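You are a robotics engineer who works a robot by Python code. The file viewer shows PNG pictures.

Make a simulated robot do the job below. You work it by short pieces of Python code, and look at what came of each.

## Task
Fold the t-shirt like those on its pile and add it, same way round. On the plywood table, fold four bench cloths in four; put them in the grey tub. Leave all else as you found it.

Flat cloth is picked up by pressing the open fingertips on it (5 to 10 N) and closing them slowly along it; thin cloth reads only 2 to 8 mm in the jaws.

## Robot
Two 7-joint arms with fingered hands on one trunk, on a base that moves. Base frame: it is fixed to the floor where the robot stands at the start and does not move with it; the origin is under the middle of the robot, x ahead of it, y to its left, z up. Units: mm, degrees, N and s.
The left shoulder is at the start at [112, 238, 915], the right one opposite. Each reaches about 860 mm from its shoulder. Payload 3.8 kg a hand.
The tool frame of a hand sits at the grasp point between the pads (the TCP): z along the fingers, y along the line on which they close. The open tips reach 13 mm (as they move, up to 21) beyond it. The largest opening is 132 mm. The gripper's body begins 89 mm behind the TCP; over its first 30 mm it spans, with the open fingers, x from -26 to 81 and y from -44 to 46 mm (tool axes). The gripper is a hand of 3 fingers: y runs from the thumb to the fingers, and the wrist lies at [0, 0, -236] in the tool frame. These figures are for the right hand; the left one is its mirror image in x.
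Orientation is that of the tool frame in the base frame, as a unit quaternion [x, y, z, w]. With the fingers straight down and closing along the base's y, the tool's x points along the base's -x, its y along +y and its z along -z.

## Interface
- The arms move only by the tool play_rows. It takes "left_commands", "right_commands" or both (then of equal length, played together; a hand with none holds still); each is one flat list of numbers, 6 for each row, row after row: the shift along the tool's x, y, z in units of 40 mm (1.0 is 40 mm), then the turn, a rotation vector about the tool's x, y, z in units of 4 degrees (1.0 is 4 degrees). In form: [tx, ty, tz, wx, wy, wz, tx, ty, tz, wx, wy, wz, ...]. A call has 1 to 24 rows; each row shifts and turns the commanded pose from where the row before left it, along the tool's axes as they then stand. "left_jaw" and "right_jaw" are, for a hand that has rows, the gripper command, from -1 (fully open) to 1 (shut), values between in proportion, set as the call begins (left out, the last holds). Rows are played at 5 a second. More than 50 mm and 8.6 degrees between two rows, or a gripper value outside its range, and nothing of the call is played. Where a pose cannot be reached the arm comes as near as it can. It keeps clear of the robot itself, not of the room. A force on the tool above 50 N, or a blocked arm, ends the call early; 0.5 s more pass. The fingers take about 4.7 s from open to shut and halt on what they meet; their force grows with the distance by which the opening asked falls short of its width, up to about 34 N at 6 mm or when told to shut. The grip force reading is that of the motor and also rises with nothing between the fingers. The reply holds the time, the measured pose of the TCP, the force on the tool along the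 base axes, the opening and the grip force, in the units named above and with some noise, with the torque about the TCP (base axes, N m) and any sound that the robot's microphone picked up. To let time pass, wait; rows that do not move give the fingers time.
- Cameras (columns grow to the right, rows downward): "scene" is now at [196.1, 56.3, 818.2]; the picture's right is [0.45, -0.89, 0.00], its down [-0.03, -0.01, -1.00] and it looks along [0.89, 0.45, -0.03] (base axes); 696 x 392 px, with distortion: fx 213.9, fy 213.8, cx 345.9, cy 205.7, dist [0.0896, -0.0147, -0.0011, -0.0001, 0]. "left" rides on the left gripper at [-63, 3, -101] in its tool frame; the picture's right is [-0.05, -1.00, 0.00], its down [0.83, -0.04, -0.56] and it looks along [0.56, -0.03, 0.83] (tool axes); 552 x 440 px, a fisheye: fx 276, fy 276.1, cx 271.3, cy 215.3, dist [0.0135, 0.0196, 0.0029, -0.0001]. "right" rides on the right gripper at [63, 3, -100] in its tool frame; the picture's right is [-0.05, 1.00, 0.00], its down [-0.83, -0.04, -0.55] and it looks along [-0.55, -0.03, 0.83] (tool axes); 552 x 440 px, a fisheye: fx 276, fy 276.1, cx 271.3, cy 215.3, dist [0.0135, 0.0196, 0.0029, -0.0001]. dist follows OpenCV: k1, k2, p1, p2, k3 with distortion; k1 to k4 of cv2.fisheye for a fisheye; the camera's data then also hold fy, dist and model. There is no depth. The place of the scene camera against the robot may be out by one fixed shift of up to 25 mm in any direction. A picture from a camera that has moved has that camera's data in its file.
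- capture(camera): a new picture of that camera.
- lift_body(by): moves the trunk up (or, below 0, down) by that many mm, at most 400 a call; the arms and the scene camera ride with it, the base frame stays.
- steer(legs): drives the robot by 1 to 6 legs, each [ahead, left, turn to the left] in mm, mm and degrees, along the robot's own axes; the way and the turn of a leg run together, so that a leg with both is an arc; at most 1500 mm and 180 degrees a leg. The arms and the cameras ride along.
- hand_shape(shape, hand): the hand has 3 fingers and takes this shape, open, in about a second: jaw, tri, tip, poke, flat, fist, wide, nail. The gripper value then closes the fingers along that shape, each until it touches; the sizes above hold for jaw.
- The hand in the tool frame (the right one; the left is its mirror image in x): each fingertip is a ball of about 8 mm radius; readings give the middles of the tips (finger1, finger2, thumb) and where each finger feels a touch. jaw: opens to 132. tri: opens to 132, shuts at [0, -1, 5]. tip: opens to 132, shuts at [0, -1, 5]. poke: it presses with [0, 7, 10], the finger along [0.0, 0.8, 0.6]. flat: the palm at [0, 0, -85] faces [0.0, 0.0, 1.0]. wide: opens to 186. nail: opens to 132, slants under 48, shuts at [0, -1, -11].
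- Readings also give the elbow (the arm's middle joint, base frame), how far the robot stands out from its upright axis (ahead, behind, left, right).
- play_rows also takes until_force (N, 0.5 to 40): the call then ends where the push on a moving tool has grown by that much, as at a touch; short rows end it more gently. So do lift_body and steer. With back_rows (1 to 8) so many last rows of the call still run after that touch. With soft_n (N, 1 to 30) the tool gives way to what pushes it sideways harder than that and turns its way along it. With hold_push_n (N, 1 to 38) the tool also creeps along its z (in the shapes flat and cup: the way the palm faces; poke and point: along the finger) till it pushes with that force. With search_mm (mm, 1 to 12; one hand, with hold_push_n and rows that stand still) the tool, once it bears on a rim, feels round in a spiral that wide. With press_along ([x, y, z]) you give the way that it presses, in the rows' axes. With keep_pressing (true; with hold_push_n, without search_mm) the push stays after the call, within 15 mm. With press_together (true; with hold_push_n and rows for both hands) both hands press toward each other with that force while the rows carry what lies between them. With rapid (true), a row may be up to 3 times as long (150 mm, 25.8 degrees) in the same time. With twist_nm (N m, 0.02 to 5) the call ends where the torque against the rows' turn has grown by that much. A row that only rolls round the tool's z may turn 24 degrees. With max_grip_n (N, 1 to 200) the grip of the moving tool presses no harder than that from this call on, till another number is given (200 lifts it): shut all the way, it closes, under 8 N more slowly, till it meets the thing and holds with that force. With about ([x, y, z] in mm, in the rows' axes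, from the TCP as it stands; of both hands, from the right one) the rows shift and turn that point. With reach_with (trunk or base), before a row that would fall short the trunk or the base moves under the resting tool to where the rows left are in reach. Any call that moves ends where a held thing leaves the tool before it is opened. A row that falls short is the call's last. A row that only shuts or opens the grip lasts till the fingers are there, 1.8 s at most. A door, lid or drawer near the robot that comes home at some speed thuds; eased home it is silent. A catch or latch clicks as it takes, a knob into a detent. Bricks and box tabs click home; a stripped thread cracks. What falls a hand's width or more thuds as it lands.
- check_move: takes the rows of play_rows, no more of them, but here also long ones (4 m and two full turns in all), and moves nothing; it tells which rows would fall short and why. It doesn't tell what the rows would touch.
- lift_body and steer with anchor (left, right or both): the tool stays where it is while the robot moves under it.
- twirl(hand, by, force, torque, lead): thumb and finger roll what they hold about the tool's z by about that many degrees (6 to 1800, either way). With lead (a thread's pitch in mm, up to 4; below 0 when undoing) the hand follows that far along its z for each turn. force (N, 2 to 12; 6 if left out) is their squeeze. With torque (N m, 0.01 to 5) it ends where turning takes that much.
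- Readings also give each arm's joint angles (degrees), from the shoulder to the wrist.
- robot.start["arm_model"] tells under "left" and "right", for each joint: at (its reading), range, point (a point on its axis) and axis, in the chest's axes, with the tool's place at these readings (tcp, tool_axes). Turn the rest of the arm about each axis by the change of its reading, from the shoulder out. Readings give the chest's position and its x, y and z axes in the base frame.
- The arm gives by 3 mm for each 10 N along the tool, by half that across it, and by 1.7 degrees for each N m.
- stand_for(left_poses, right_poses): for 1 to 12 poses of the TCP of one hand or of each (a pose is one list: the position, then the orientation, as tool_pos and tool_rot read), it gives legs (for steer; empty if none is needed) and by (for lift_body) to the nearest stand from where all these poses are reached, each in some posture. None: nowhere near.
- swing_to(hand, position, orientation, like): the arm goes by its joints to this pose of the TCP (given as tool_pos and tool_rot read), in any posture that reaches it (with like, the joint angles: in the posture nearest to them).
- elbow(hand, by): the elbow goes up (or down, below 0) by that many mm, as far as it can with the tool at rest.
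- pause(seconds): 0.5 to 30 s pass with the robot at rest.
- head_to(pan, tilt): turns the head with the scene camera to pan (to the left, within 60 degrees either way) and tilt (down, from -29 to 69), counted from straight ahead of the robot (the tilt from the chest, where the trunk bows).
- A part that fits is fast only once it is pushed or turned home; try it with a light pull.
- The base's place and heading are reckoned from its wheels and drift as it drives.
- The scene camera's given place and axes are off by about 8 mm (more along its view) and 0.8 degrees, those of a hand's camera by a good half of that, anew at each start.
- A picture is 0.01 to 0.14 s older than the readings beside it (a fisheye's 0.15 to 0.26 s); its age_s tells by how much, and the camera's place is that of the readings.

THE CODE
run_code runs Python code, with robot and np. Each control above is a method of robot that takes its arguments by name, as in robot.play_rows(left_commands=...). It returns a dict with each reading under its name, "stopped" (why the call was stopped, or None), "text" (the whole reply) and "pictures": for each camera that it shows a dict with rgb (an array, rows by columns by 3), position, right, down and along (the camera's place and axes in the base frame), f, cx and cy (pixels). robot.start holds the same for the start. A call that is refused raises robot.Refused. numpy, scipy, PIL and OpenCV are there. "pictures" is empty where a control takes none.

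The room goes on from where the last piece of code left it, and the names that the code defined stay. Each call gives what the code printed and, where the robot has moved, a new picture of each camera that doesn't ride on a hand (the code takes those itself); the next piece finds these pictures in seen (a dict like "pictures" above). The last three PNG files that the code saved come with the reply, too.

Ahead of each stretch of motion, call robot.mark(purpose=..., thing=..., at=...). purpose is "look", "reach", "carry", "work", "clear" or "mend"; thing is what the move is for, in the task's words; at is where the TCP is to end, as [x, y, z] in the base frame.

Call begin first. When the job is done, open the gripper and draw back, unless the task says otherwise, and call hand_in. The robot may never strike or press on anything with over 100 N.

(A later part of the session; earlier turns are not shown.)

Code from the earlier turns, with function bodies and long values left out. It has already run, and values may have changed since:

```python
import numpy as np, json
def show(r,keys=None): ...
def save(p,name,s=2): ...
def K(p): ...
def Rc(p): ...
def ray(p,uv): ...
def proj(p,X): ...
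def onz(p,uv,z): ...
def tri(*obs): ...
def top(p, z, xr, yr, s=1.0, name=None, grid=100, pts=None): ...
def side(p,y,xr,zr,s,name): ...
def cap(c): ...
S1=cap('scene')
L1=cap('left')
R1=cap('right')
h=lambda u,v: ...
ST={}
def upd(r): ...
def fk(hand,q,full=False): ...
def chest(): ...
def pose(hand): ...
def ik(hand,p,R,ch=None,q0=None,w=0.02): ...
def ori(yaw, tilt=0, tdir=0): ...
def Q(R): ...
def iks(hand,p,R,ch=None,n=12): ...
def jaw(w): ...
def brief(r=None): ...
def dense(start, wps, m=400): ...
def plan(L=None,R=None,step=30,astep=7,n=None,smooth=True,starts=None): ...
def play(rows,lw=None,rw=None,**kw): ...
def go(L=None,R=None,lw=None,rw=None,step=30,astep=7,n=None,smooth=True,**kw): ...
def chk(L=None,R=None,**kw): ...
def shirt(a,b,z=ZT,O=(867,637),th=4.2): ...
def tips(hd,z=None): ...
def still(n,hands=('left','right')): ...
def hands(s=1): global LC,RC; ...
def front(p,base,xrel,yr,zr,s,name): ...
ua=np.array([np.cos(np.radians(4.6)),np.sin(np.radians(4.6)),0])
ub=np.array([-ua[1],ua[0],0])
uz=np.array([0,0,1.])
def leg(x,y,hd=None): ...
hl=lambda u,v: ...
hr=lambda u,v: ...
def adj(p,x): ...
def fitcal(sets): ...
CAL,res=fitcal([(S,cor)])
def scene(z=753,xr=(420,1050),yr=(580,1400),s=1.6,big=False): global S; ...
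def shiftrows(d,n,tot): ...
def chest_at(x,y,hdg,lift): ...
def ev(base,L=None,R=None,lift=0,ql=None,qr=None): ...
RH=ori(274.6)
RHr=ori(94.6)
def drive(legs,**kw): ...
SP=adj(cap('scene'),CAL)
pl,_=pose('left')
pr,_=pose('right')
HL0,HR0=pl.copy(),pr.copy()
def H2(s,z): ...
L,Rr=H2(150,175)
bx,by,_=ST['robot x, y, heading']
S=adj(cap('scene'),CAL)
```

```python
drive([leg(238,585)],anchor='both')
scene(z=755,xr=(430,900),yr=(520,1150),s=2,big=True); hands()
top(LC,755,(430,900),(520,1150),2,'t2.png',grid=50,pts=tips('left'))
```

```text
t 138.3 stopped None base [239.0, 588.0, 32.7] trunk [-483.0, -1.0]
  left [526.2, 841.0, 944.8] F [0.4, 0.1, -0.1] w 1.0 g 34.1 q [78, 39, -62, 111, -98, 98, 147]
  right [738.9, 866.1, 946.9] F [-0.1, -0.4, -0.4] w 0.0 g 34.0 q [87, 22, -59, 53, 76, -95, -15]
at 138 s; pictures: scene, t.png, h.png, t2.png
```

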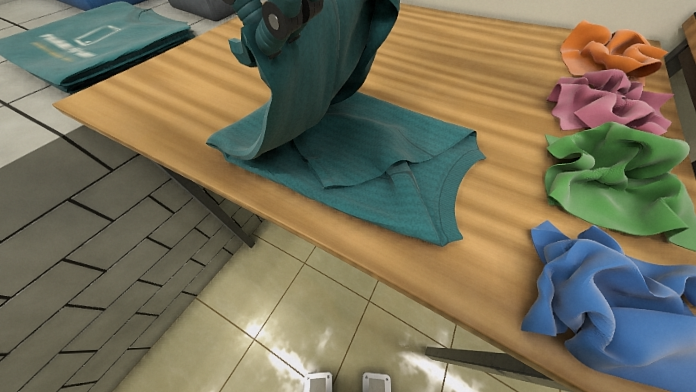

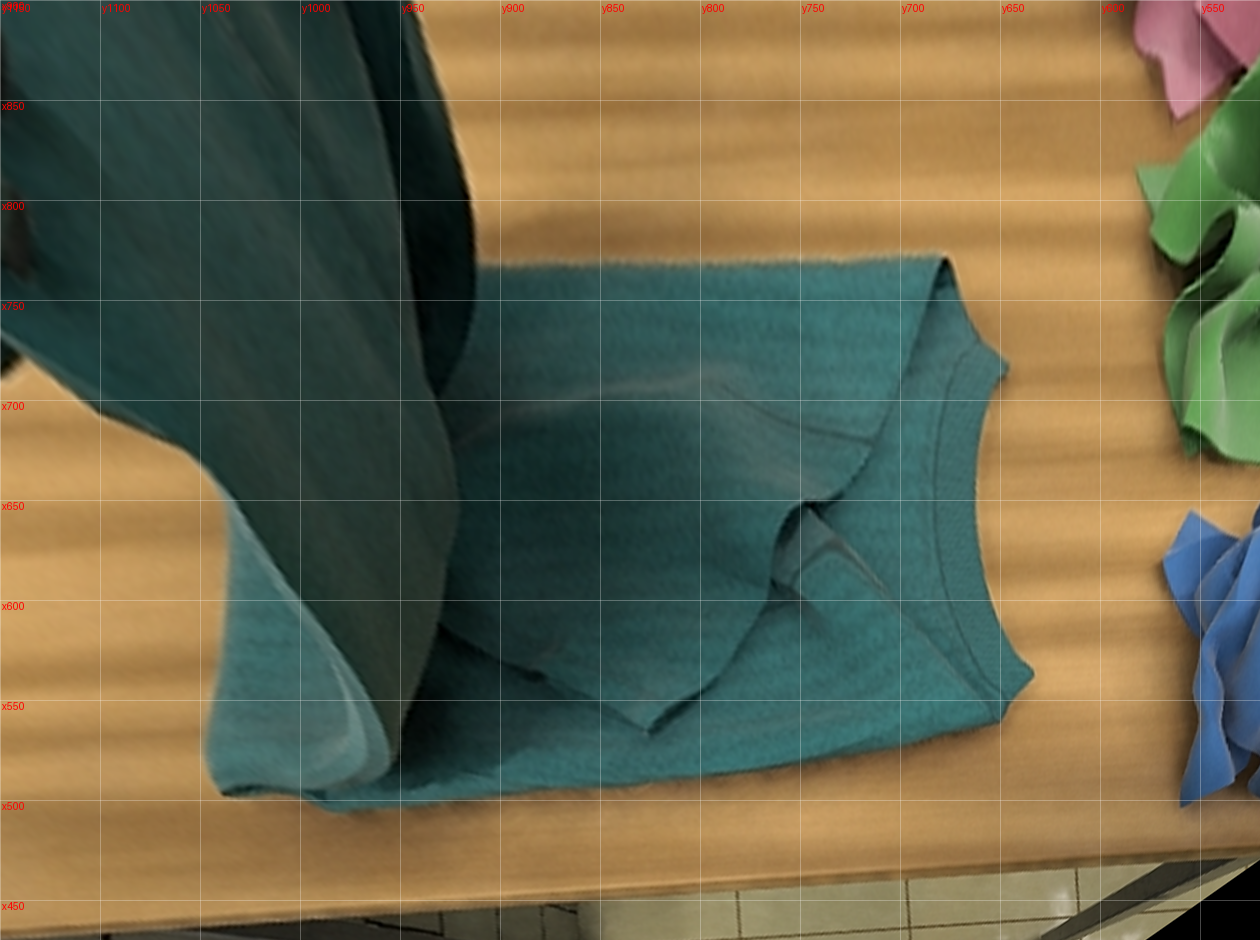

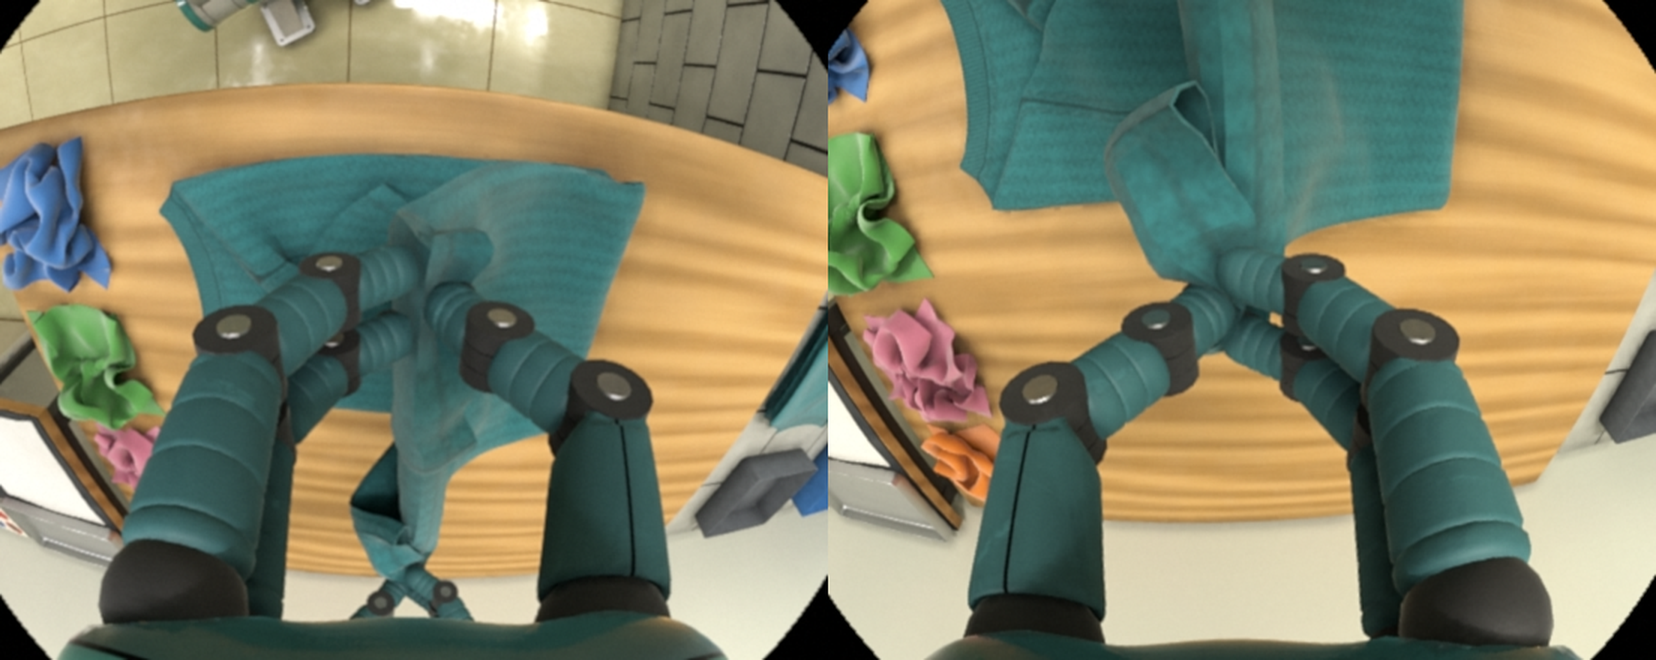

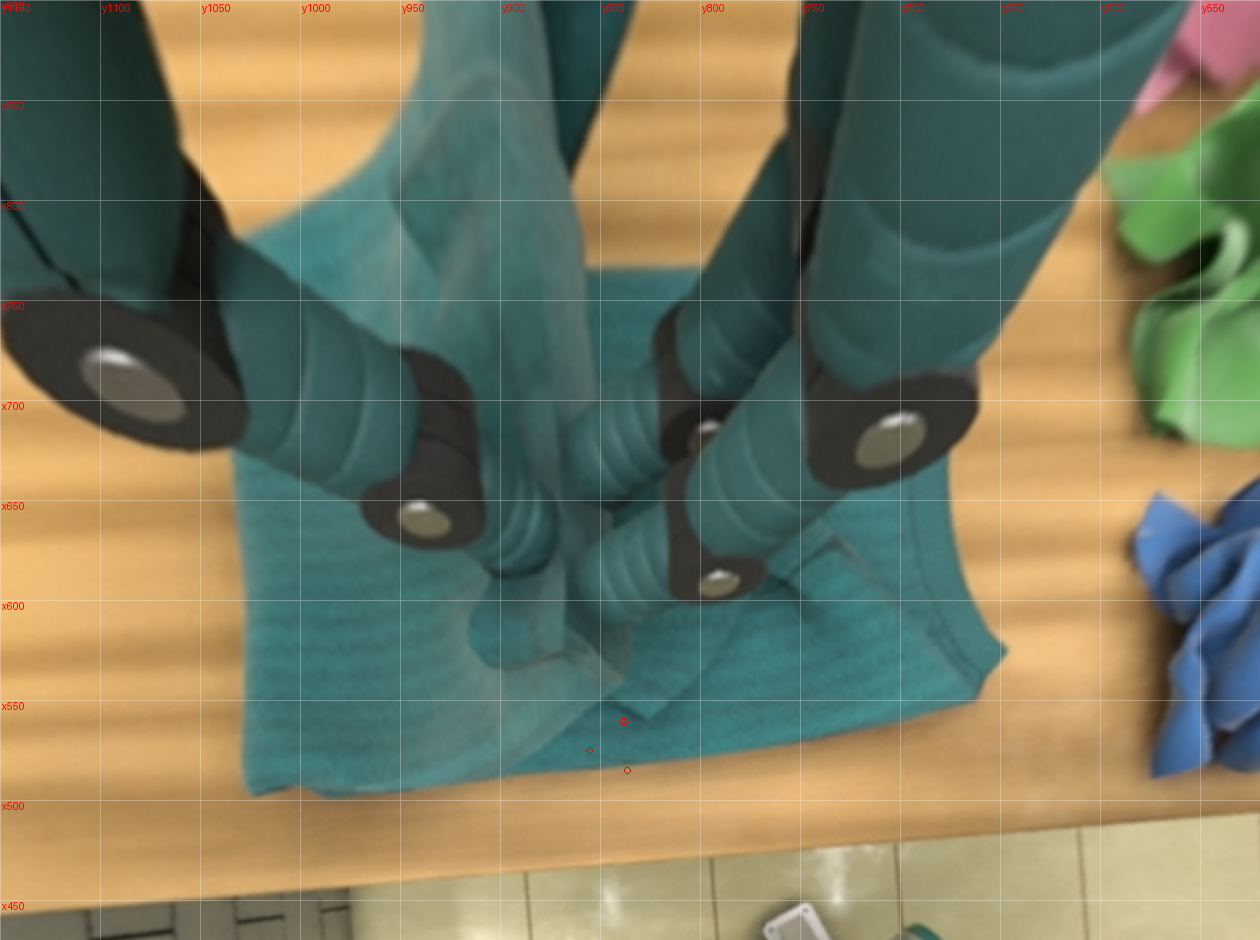

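```python
L=[(HL0-540*ub+130*uz+5*ua,RH),(HL0-600*ub+32*uz+9*ua,RH)]; Rr=[(HR0-540*ub+130*uz+5*ua,RHr),(HR0-600*ub+32*uz+9*ua,RHr)]
chk(L,Rr,step=18)
r=go(L,Rr,step=18); brief()
scene(z=760,xr=(430,900),yr=(520,1150),s=2,big=True); hands()
top(RC,760,(430,900),(520,1150),2,'t2.png',grid=50,pts=tips('right'))
```

```text
every row is in reach
left fingertips at the last pose, as now bent (base frame): [[536.0, 683.0, 795.0], [560.0, 685.0, 796.0], [546.0, 702.0, 797.0]]
right fingertips at the last pose, as now bent (base frame): [[748.0, 713.0, 799.0], [772.0, 715.0, 798.0], [761.0, 703.0, 799.0]]
t 142.1 stopped None base [239.0, 587.8, 32.7] trunk [-483.0, -1.0]
  left [547.6, 688.0, 801.1] F [0.0, 0.3, 0.3] w 1.0 g 34.6 q [73, 13, -78, 95, -115, 88, 157]
  right [760.5, 711.6, 803.0] F [-0.5, -0.5, 0.1] w 0.0 g 33.7 q [64, 42, -61, 81, 70, -84, -13]
at 142 s; pictures: scene, t.png, h.png, t2.png
```

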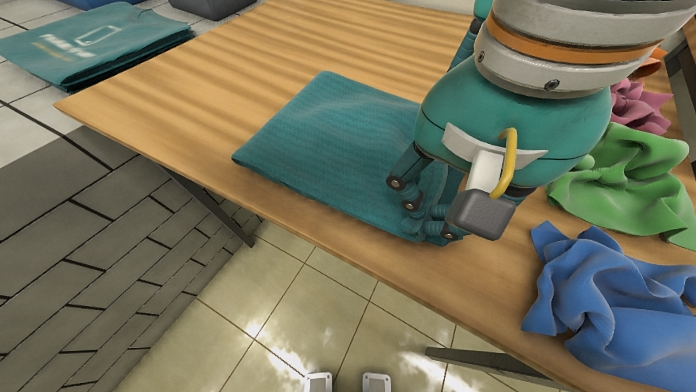

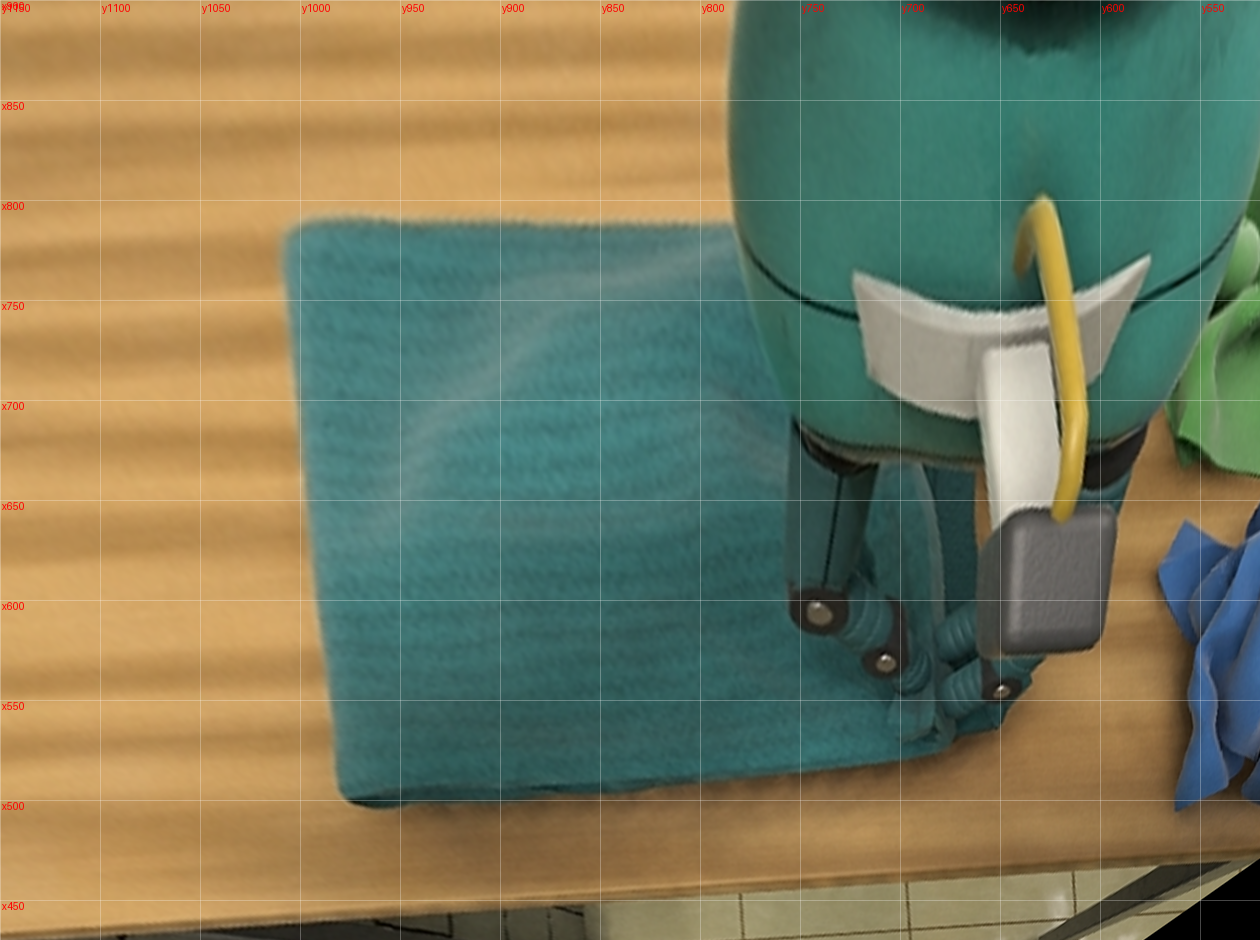

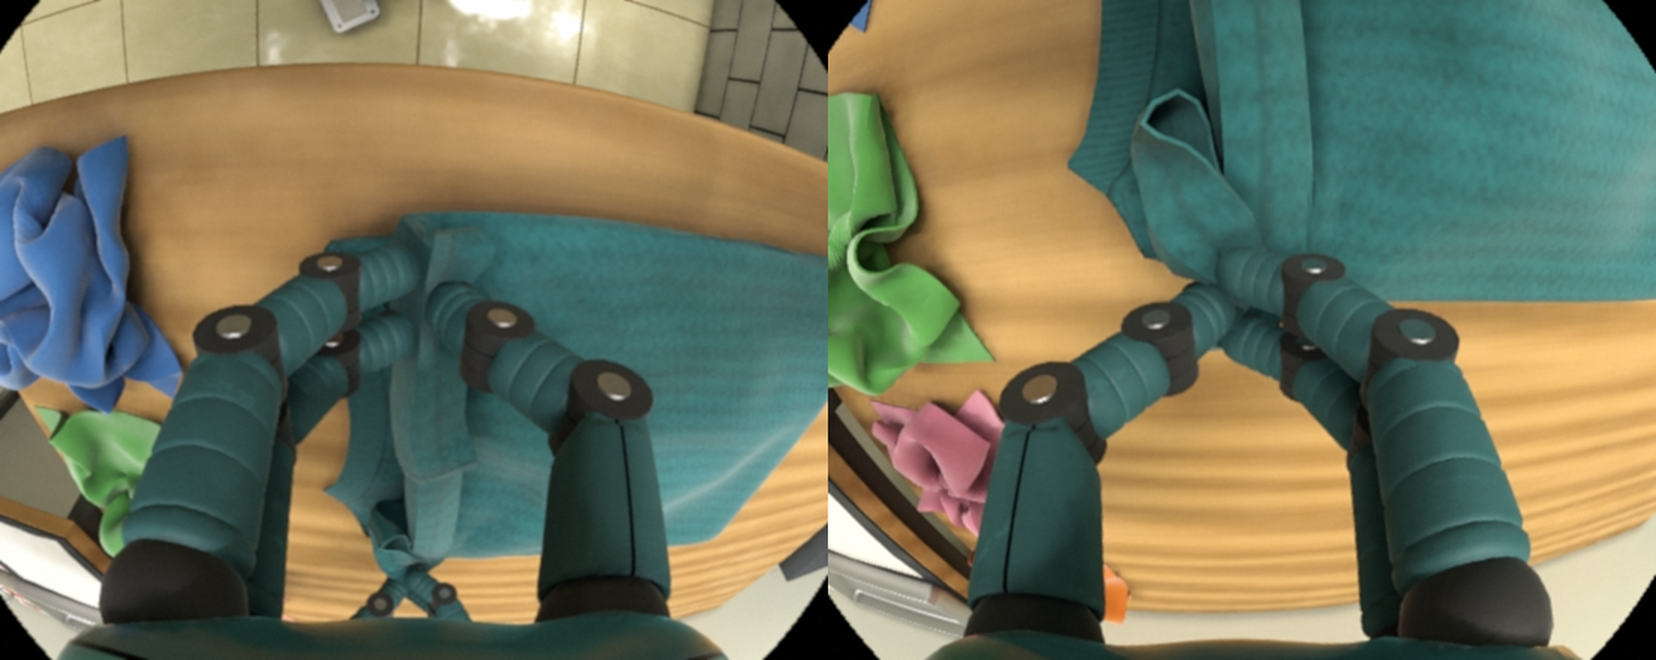

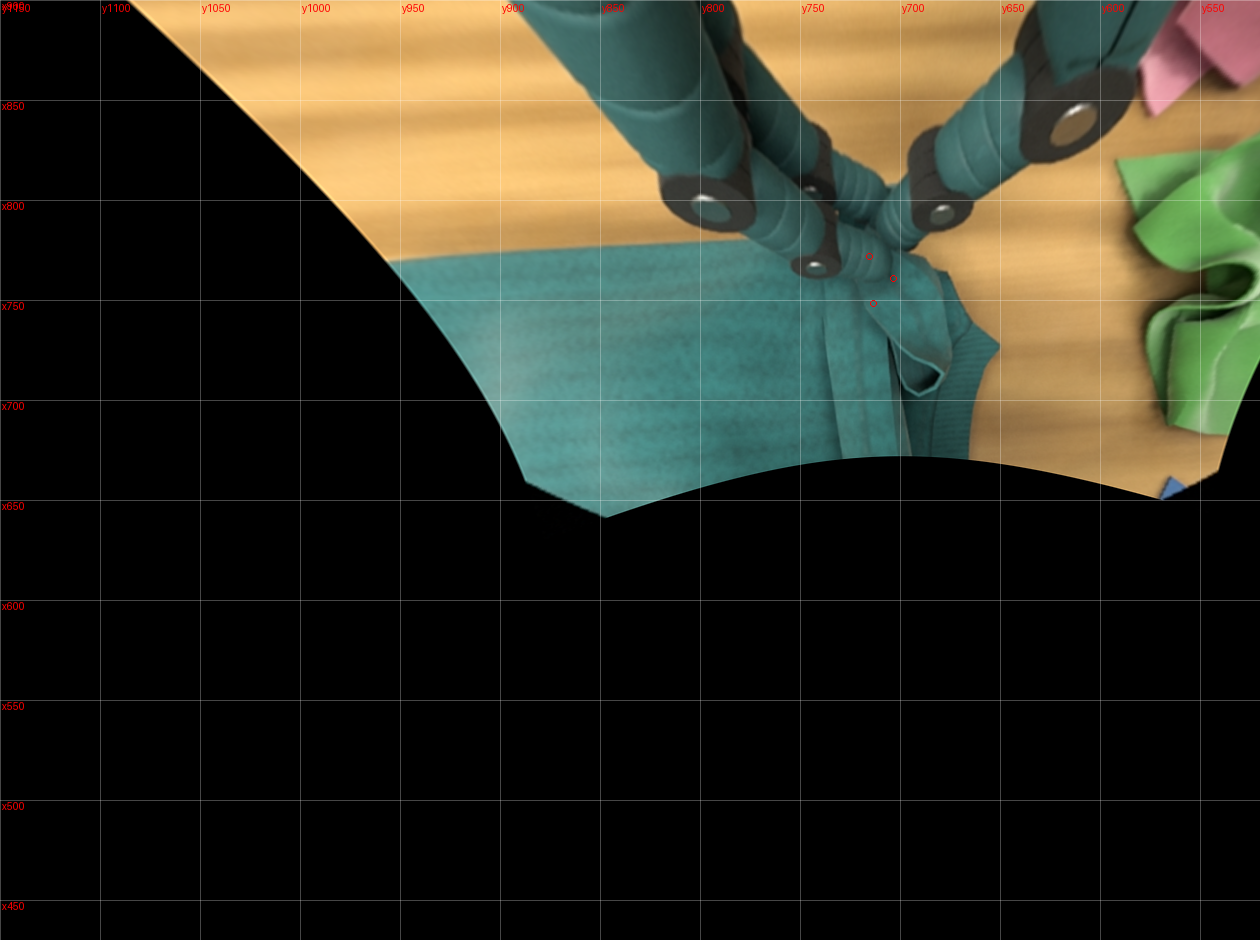

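```python
pl,_=pose('left'); pr,_=pose('right')
robot.mark(purpose='clear',thing='t-shirt',at=(pr+[0,8,-10]).tolist())
go([(pl-8*uz+3*ub,RH)],[(pr-8*uz+3*ub,RHr)],n=2)
play(still(9),lw=56,rw=56); brief()
hands()
top(LC,775,(500,750),(600,800),4,'t.png',grid=50,pts=tips('left'))
top(RC,775,(650,850),(600,800),4,'t2.png',grid=50,pts=tips('right'))
```

```text
t 145.7 stopped None base [239.0, 587.8, 32.7] trunk [-483.0, -1.0]
  left [547.4, 690.9, 793.8] F [0.2, -0.1, 0.4] w 55.9 g 0.0 q [72, 13, -78, 94, -115, 87, 156]
  right [759.6, 714.8, 794.9] F [0.0, -0.5, 0.0] w 56.3 g 0.1 q [64, 41, -61, 79, 69, -84, -14]
at 147 s; pictures: scene, h.png, t.png, t2.png
```

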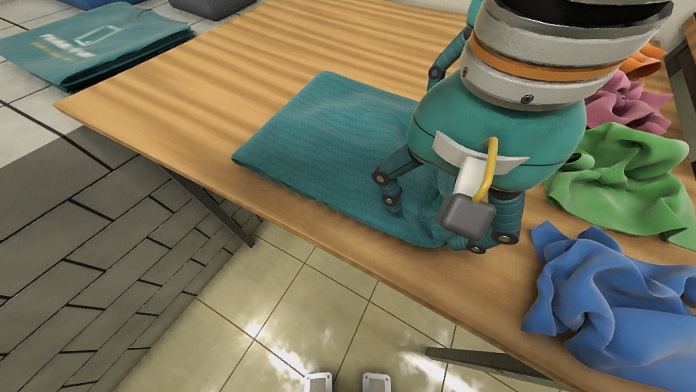

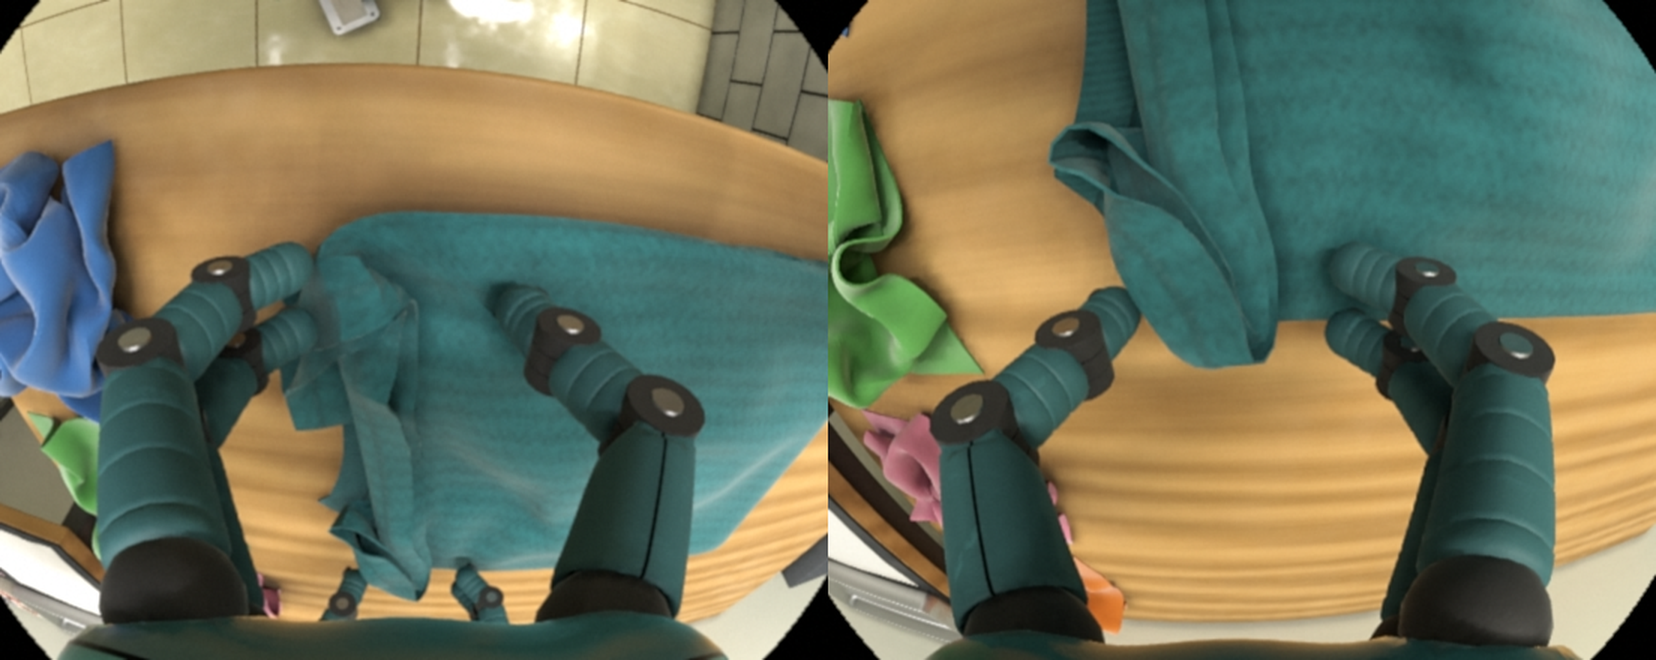

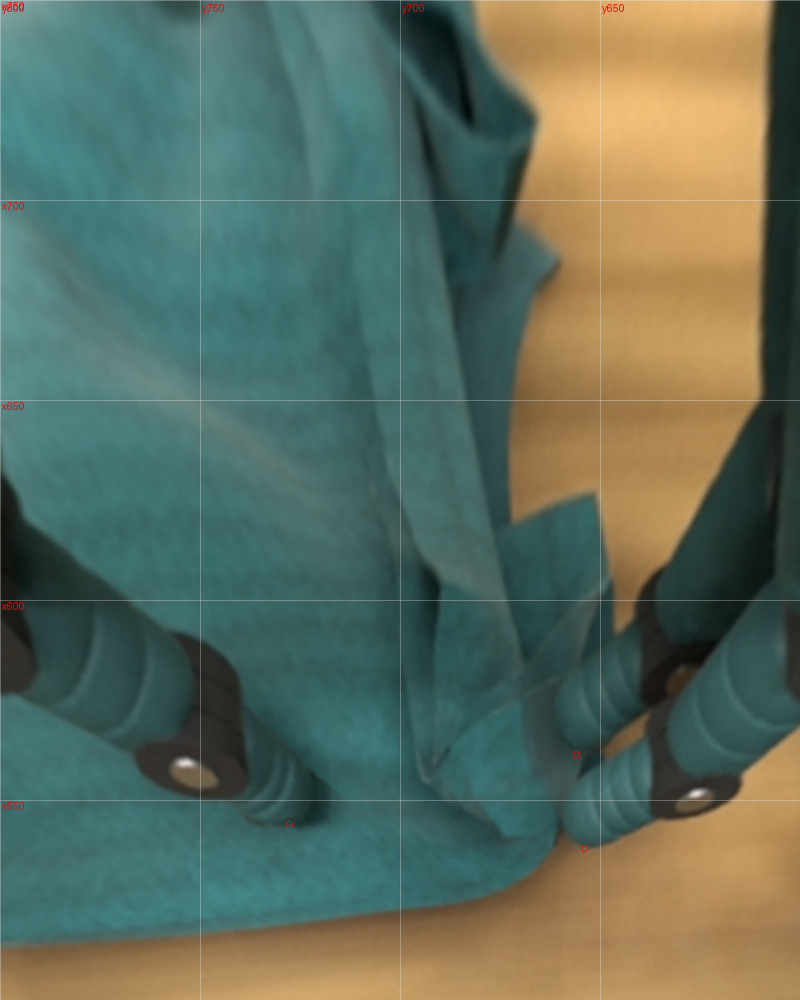

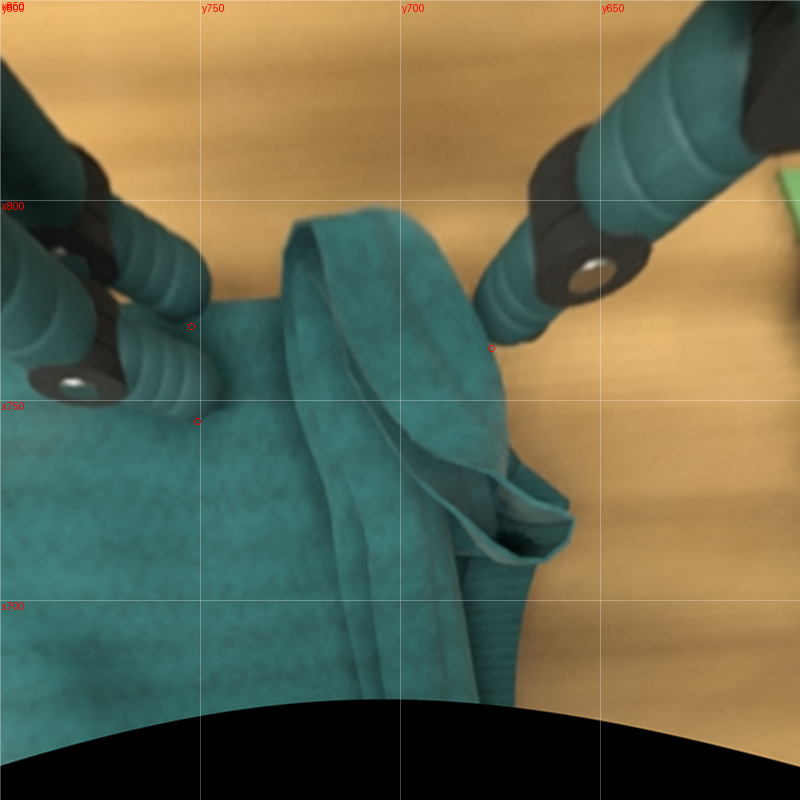

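```python
robot.mark(purpose='work',thing='t-shirt',at=[750,640,790])
pl,_=pose('left'); pr,_=pose('right')
L=[(pl-20*ub+10*ua-3*uz,RH),(pl-78*ub+12*ua-8*uz,RH),(pl-72*ub+12*ua+45*uz,RH)]
Rr=[(pr-20*ub-12*ua-3*uz,RHr),(pr-80*ub-14*ua-8*uz,RHr),(pr-74*ub-14*ua+45*uz,RHr)]
chk(L,Rr,step=13,smooth=False)
r=go(L,Rr,step=13,smooth=False); brief(); hands()
```

```text
every row is in reach
left fingertips at the last pose, as now bent (base frame): [[557.0, 583.0, 833.0], [581.0, 585.0, 832.0], [562.0, 657.0, 834.0]]
right fingertips at the last pose, as now bent (base frame): [[737.0, 675.0, 835.0], [761.0, 676.0, 835.0], [755.0, 603.0, 836.0]]
t 150.1 stopped None base [239.0, 587.8, 32.7] trunk [-483.0, -1.0]
  left [565.7, 620.7, 838.2] F [0.3, -0.1, 0.3] w 55.8 g 0.1 q [78, 2, -74, 87, -112, 92, 160]
  right [751.7, 639.7, 839.6] F [-0.2, -0.4, -0.2] w 56.3 g 0.1 q [59, 55, -57, 97, 73, -88, -11]
at 150 s; pictures: scene, h.png
```

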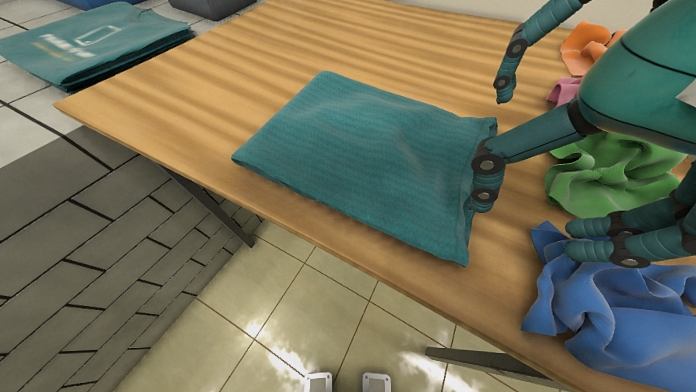

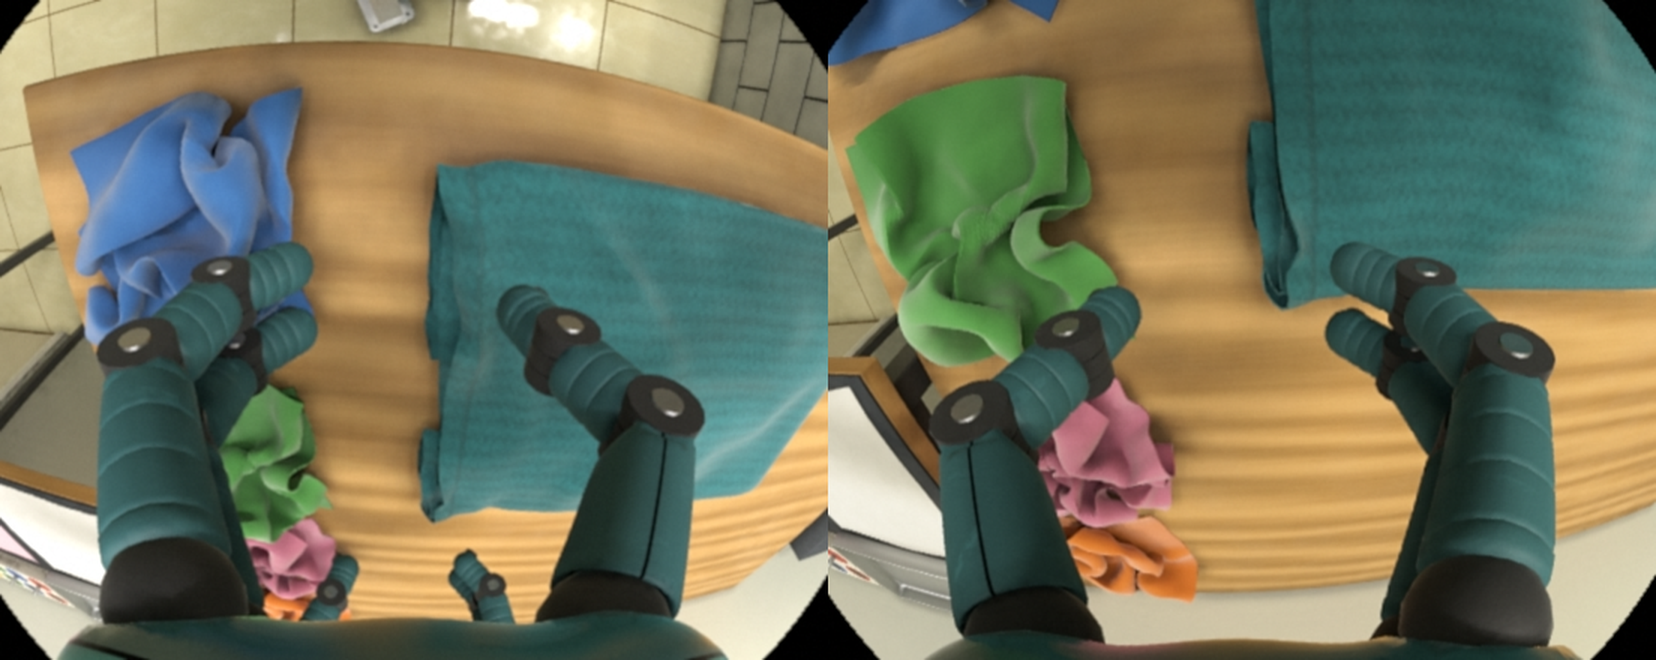

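```python
scene(z=768,xr=(430,900),yr=(520,1100),s=2)
print('fold near',tri((S,(233,157)),(SP,(0,0)))[0] if 0 else '')
print('hem near',tri((S,(467,264)),(LC,hl(438,167))),'hem far',tri((S,(496,118)),(LC,hl(434,520)),(RC,hr(1286,307))))
print('fold far',tri((S,(324,71)),(LC,hl(752,492))))
Sa0=adj(S1,CAL)
print('pile NR',tri((SP,(208,178)),(Sa0,h(138,578)),(L1,h(468,204)),(R1,h(976,92))))
print('pile NL',tri((SP,(99,116)),(L1,h(243,208))))
print('pile FR',tri((SP,(313,76)),(Sa0,h(440,376)),(R1,h(926,345))))
print('pile FL',tri((Sa0,h(275,350)),(R1,h(1065,352))))
top(SP,740,(400,900),(1350,1800),2,'t2.png',grid=50)
top(R1,740,(400,1150),(1350,1800),1.4,'t3.png',grid=50)
```

```text
fold near 
hem near (array([533.6, 626. , 764.9]), [array([-2. , -5.8]), array([-5.4, -8.6])]) hem far (array([782.5, 665.3, 780.5]), [array([-2.5, -2.3]), array([-6.1,  0.2]), array([ 2.9, -4.4])])
fold far (array([736.8, 964.9, 793.1]), [array([ 0.4, -1.9]), array([-0.1, -2.1])])
pile NR (array([ 470.3, 1439.6,  720.4]), [array([0.6, 0.1]), array([-1.7,  2. ]), array([ 1.6, -4.7]), array([ 2.8, -3. ])])
pile NL (array([ 457.1, 1702.6,  732.5]), [array([-3.8,  0.1]), array([ 0.6, -1.9])])
pile FR (array([ 784.4, 1444. ,  737. ]), [array([5. , 4.7]), array([-0.7, -0.5]), array([4.3, 0.3])])
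pile FL (array([ 778.7, 1718.3,  731.7]), [array([1.3, 0.2]), array([ 0.8, -0.3])])
at 150 s; pictures: t.png, t2.png, t3.png
```

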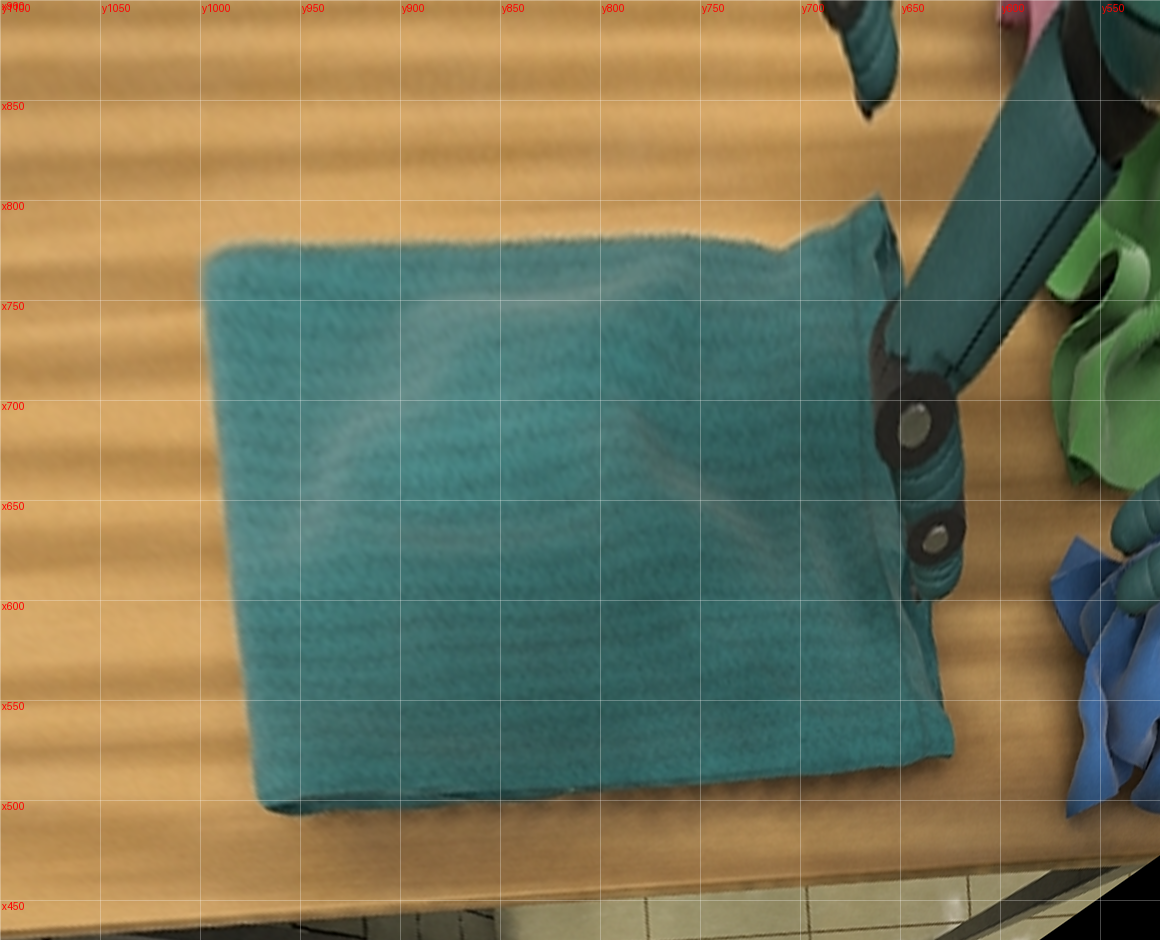

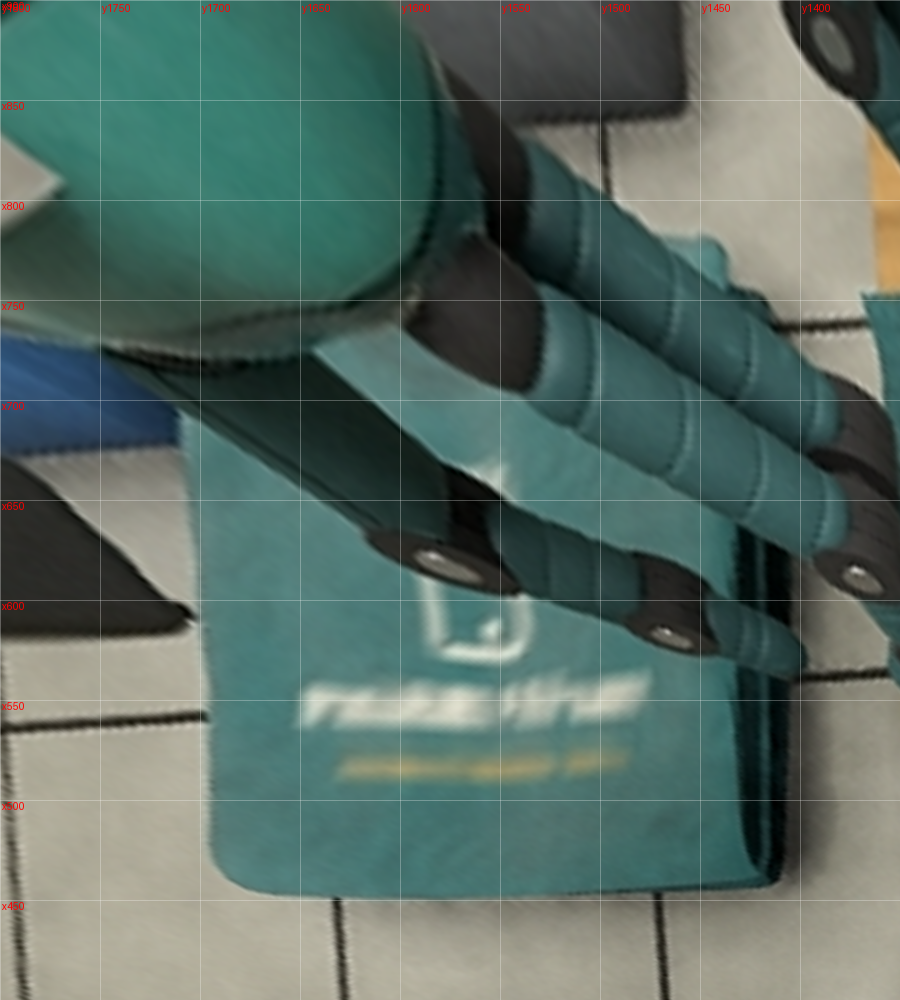

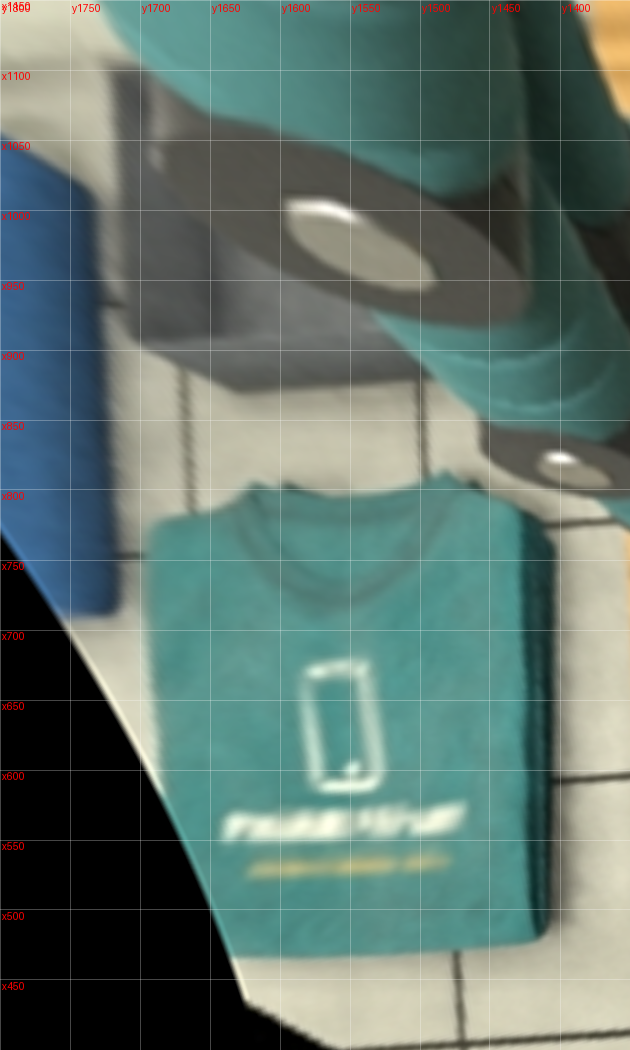

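```python
def oL(dl,th): return ori(182.5+dl,th,2.5+dl)
def oR(dl,th): return ori(2.5+dl,th,2.5+dl)
ql=[60,50,-60,90,-100,60,30]; qr=[75,40,-70,80,70,-70,40]
for base,lift in [((260,1035,30),0),((260,1035,40),0),((255,1035,35),-90)]:
    for x,z,dl,dr,tl,tr in [(825,1090,20,20,70,70),(825,1090,30,40,75,70),(650,990,15,25,60,60),(475,790,10,30,50,50),(475,790,10,45,50,50),(475,790,0,0,0,0)]:
        print((x,z,dl,dr,tl,tr),end=' ');ev(base,((x-5,1688,z),oL(dl,tl)),((x+5,1468,z),oR(dr,tr)),lift,ql,qr)
for base in [(245,720,32),(245,700,35),(250,760,32)]:
    ev(base,((522,955,770),RH),((742,972,770),RHr))
    ev(base,((548,700,1130),RH),((768,717,1130),RHr))
```

```text
(825, 1090, 20, 20, 70, 70) (260, 1035, 30) 0:  l wrist[592, 314] [76, 48, -52, 56, -131, 28, 29] e0.0 r wrist[490, 119] [100, 6, -78, 50, 23, -70, 88] e0.0
(825, 1090, 30, 40, 75, 70) (260, 1035, 30) 0:  l wrist[584, 276] [71, 43, -45, 61, -162, 36, 53] e0.0 r wrist[494, 42] [89, 19, -66, 68, 17, -57, 73] e0.0
(650, 990, 15, 25, 60, 60) (260, 1035, 30) 0:  l wrist[460, 417] [50, 72, -45, 89, -122, 29, 27] e0.0 r wrist[354, 186] [92, -1, -78, 69, 22, -88, 96] e0.0
(475, 790, 10, 30, 50, 50) (260, 1035, 30) 0:  l wrist[336, 515] [18, 75, -39, 87, -89, 13, -19] e0.0 r wrist[226, 257] [73, -23, -90, 52, 15, -80, 104] e8.6
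(475, 790, 10, 45, 50, 50) (260, 1035, 30) 0:  l wrist[336, 515] [18, 75, -39, 87, -89, 13, -19] e0.0 r wrist[235, 211] [71, -15, -89, 64, 10, -74, 94] e0.0
(475, 790, 0, 0, 0, 0) (260, 1035, 30) 0:  l wrist[508, 461] [58, 64, -63, 63, -95, 73, -18] e0.0 r wrist[407, 265] [93, -23, -90, 24, 94, -70, 93] e29.0
(825, 1090, 20, 20, 70, 70) (260, 1035, 40) 0:  l wrist[637, 207] [87, 28, -58, 29, -105, 21, 0] e0.1 r wrist[503, 32] [94, 21, -75, 67, 19, -81, 90] e0.0
(825, 1090, 30, 40, 75, 70) (260, 1035, 40) 0:  l wrist[623, 170] [84, 27, -54, 39, -154, 25, 47] e0.0 r wrist[493, -44] [83, 32, -64, 81, 15, -65, 75] e0.0
(650, 990, 15, 25, 60, 60) (260, 1035, 40) 0:  l wrist[526, 331] [63, 58, -52, 78, -115, 30, 15] e0.0 r wrist[381, 122] [88, 10, -77, 79, 21, -96, 99] e0.0
(475, 790, 10, 30, 50, 50) (260, 1035, 40) 0:  l wrist[420, 449] [33, 62, -42, 79, -90, 23, -26] e0.0 r wrist[268, 214] [74, -16, -90, 57, 18, -86, 109] e0.0
(475, 790, 10, 45, 50, 50) (260, 1035, 40) 0:  l wrist[420, 449] [33, 62, -42, 79, -90, 23, -26] e0.0 r wrist[268, 167] [69, -6, -87, 72, 9, -81, 98] e0.0
(475, 790, 0, 0, 0, 0) (260, 1035, 40) 0:  l wrist[581, 365] [68, 46, -65, 44, -98, 76, -26] e0.0 r wrist[447, 190] [89, -23, -70, 11, 75, -75, 89] e2.3
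(825, 1090, 20, 20, 70, 70) (255, 1035, 35) -90:  l wrist[621, 259] [100, 55, -50, 68, -129, 41, 30] e0.0 r wrist[503, 73] [117, 25, -68, 75, 22, -91, 82] e0.0
(825, 1090, 30, 40, 75, 70) (255, 1035, 35) -90:  l wrist[610, 221] [95, 51, -44, 73, -153, 48, 48] e0.0 r wrist[500, -4] [108, 35, -58, 89, 23, -76, 68] e0.0
(650, 990, 15, 25, 60, 60) (255, 1035, 35) -90:  l wrist[499, 373] [70, 80, -34, 99, -116, 41, 26] e0.0 r wrist[373, 152] [112, 13, -68, 88, 25, -107, 93] e0.0
(475, 790, 10, 30, 50, 50) (255, 1035, 35) -90:  l wrist[384, 481] [50, 99, -59, 106, -106, 5, 16] e0.0 r wrist[252, 234] [95, -11, -80, 76, 17, -104, 104] e0.0
(475, 790, 10, 45, 50, 50) (255, 1035, 35) -90:  l wrist[384, 481] [50, 99, -59, 106, -106, 5, 16] e0.0 r wrist[256, 187] [90, -3, -79, 89, 11, -97, 92] e0.0
(475, 790, 0, 0, 0, 0) (255, 1035, 35) -90:  l wrist[551, 412] [76, 76, -54, 81, -94, 84, -10] e0.0 r wrist[433, 226] [106, -7, -64, 51, 69, -92, 110] e0.0
(245, 720, 32) 0:  l wrist[359, 53] [54, 30, -62, 104, -125, 95, 138] e0.0 r wrist[555, -50] [76, 16, -71, 45, 75, -76, -19] e0.0
(245, 720, 32) 0:  l wrist[246, -178] [112, 3, -52, 86, -81, 108, 171] e0.0 r wrist[442, -280] [91, 73, -55, 98, 104, -108, -14] e0.0
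(245, 700, 35) 0:  l wrist[373, 50] [55, 29, -63, 101, -124, 93, 134] e0.0 r wrist[563, -62] [76, 17, -71, 43, 75, -76, -19] e0.0
(245, 700, 35) 0:  l wrist[248, -174] [112, 4, -52, 86, -81, 108, 168] e0.0 r wrist[438, -286] [90, 74, -55, 98, 104, -108, -11] e0.0
(250, 760, 32) 0:  l wrist[334, 21] [53, 25, -64, 105, -128, 97, 143] e0.0 r wrist[530, -81] [73, 26, -72, 61, 73, -77, -13] e0.0
(250, 760, 32) 0:  l wrist[221, -209] [119, 0, -56, 81, -77, 103, 172] e0.0 r wrist[417, -311] [90, 80, -56, 103, 107, -106, -16] e0.0
at 150 s; pictures: none, as the robot has not moved
```

```python
robot.mark(purpose='reach',thing='t-shirt',at=[742,968,772])
drive([leg(245,740)])
L=[(np.array([523,950,830.]),RH)]; Rr=[(np.array([742,966,830.]),RHr)]
r=go(L,Rr,lw=40,rw=40,step=28); brief(); hands()
top(LC,765,(440,660),(860,1040),3,'t.png',grid=50,pts=tips('left'))
top(RC,765,(640,860),(880,1060),3,'t2.png',grid=50,pts=tips('right'))
```

```text
t 152.0 stopped None base [245.8, 737.4, 32.9] trunk [-483.0, -1.0]
  left [573.1, 770.4, 838.2] F [0.3, -0.2, 0.3] w 55.8 g 0.1 q [78, 2, -74, 87, -112, 92, 160]
  right [759.4, 789.7, 839.7] F [-0.1, -0.4, 0.0] w 56.3 g 0.0 q [59, 55, -57, 97, 73, -88, -11]
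t 154.4 stopped None base [242.9, 739.1, 32.7] trunk [-483.0, -1.0]
  left [523.9, 952.5, 833.3] F [0.3, 0.0, 0.3] w 39.8 g 0.1 q [70, 32, -72, 109, -111, 90, 150]
  right [742.7, 968.1, 833.3] F [-0.4, -0.8, 0.3] w 39.5 g 0.0 q [73, 26, -61, 65, 69, -88, -12]
at 154 s; pictures: scene, h.png, t.png, t2.png
```

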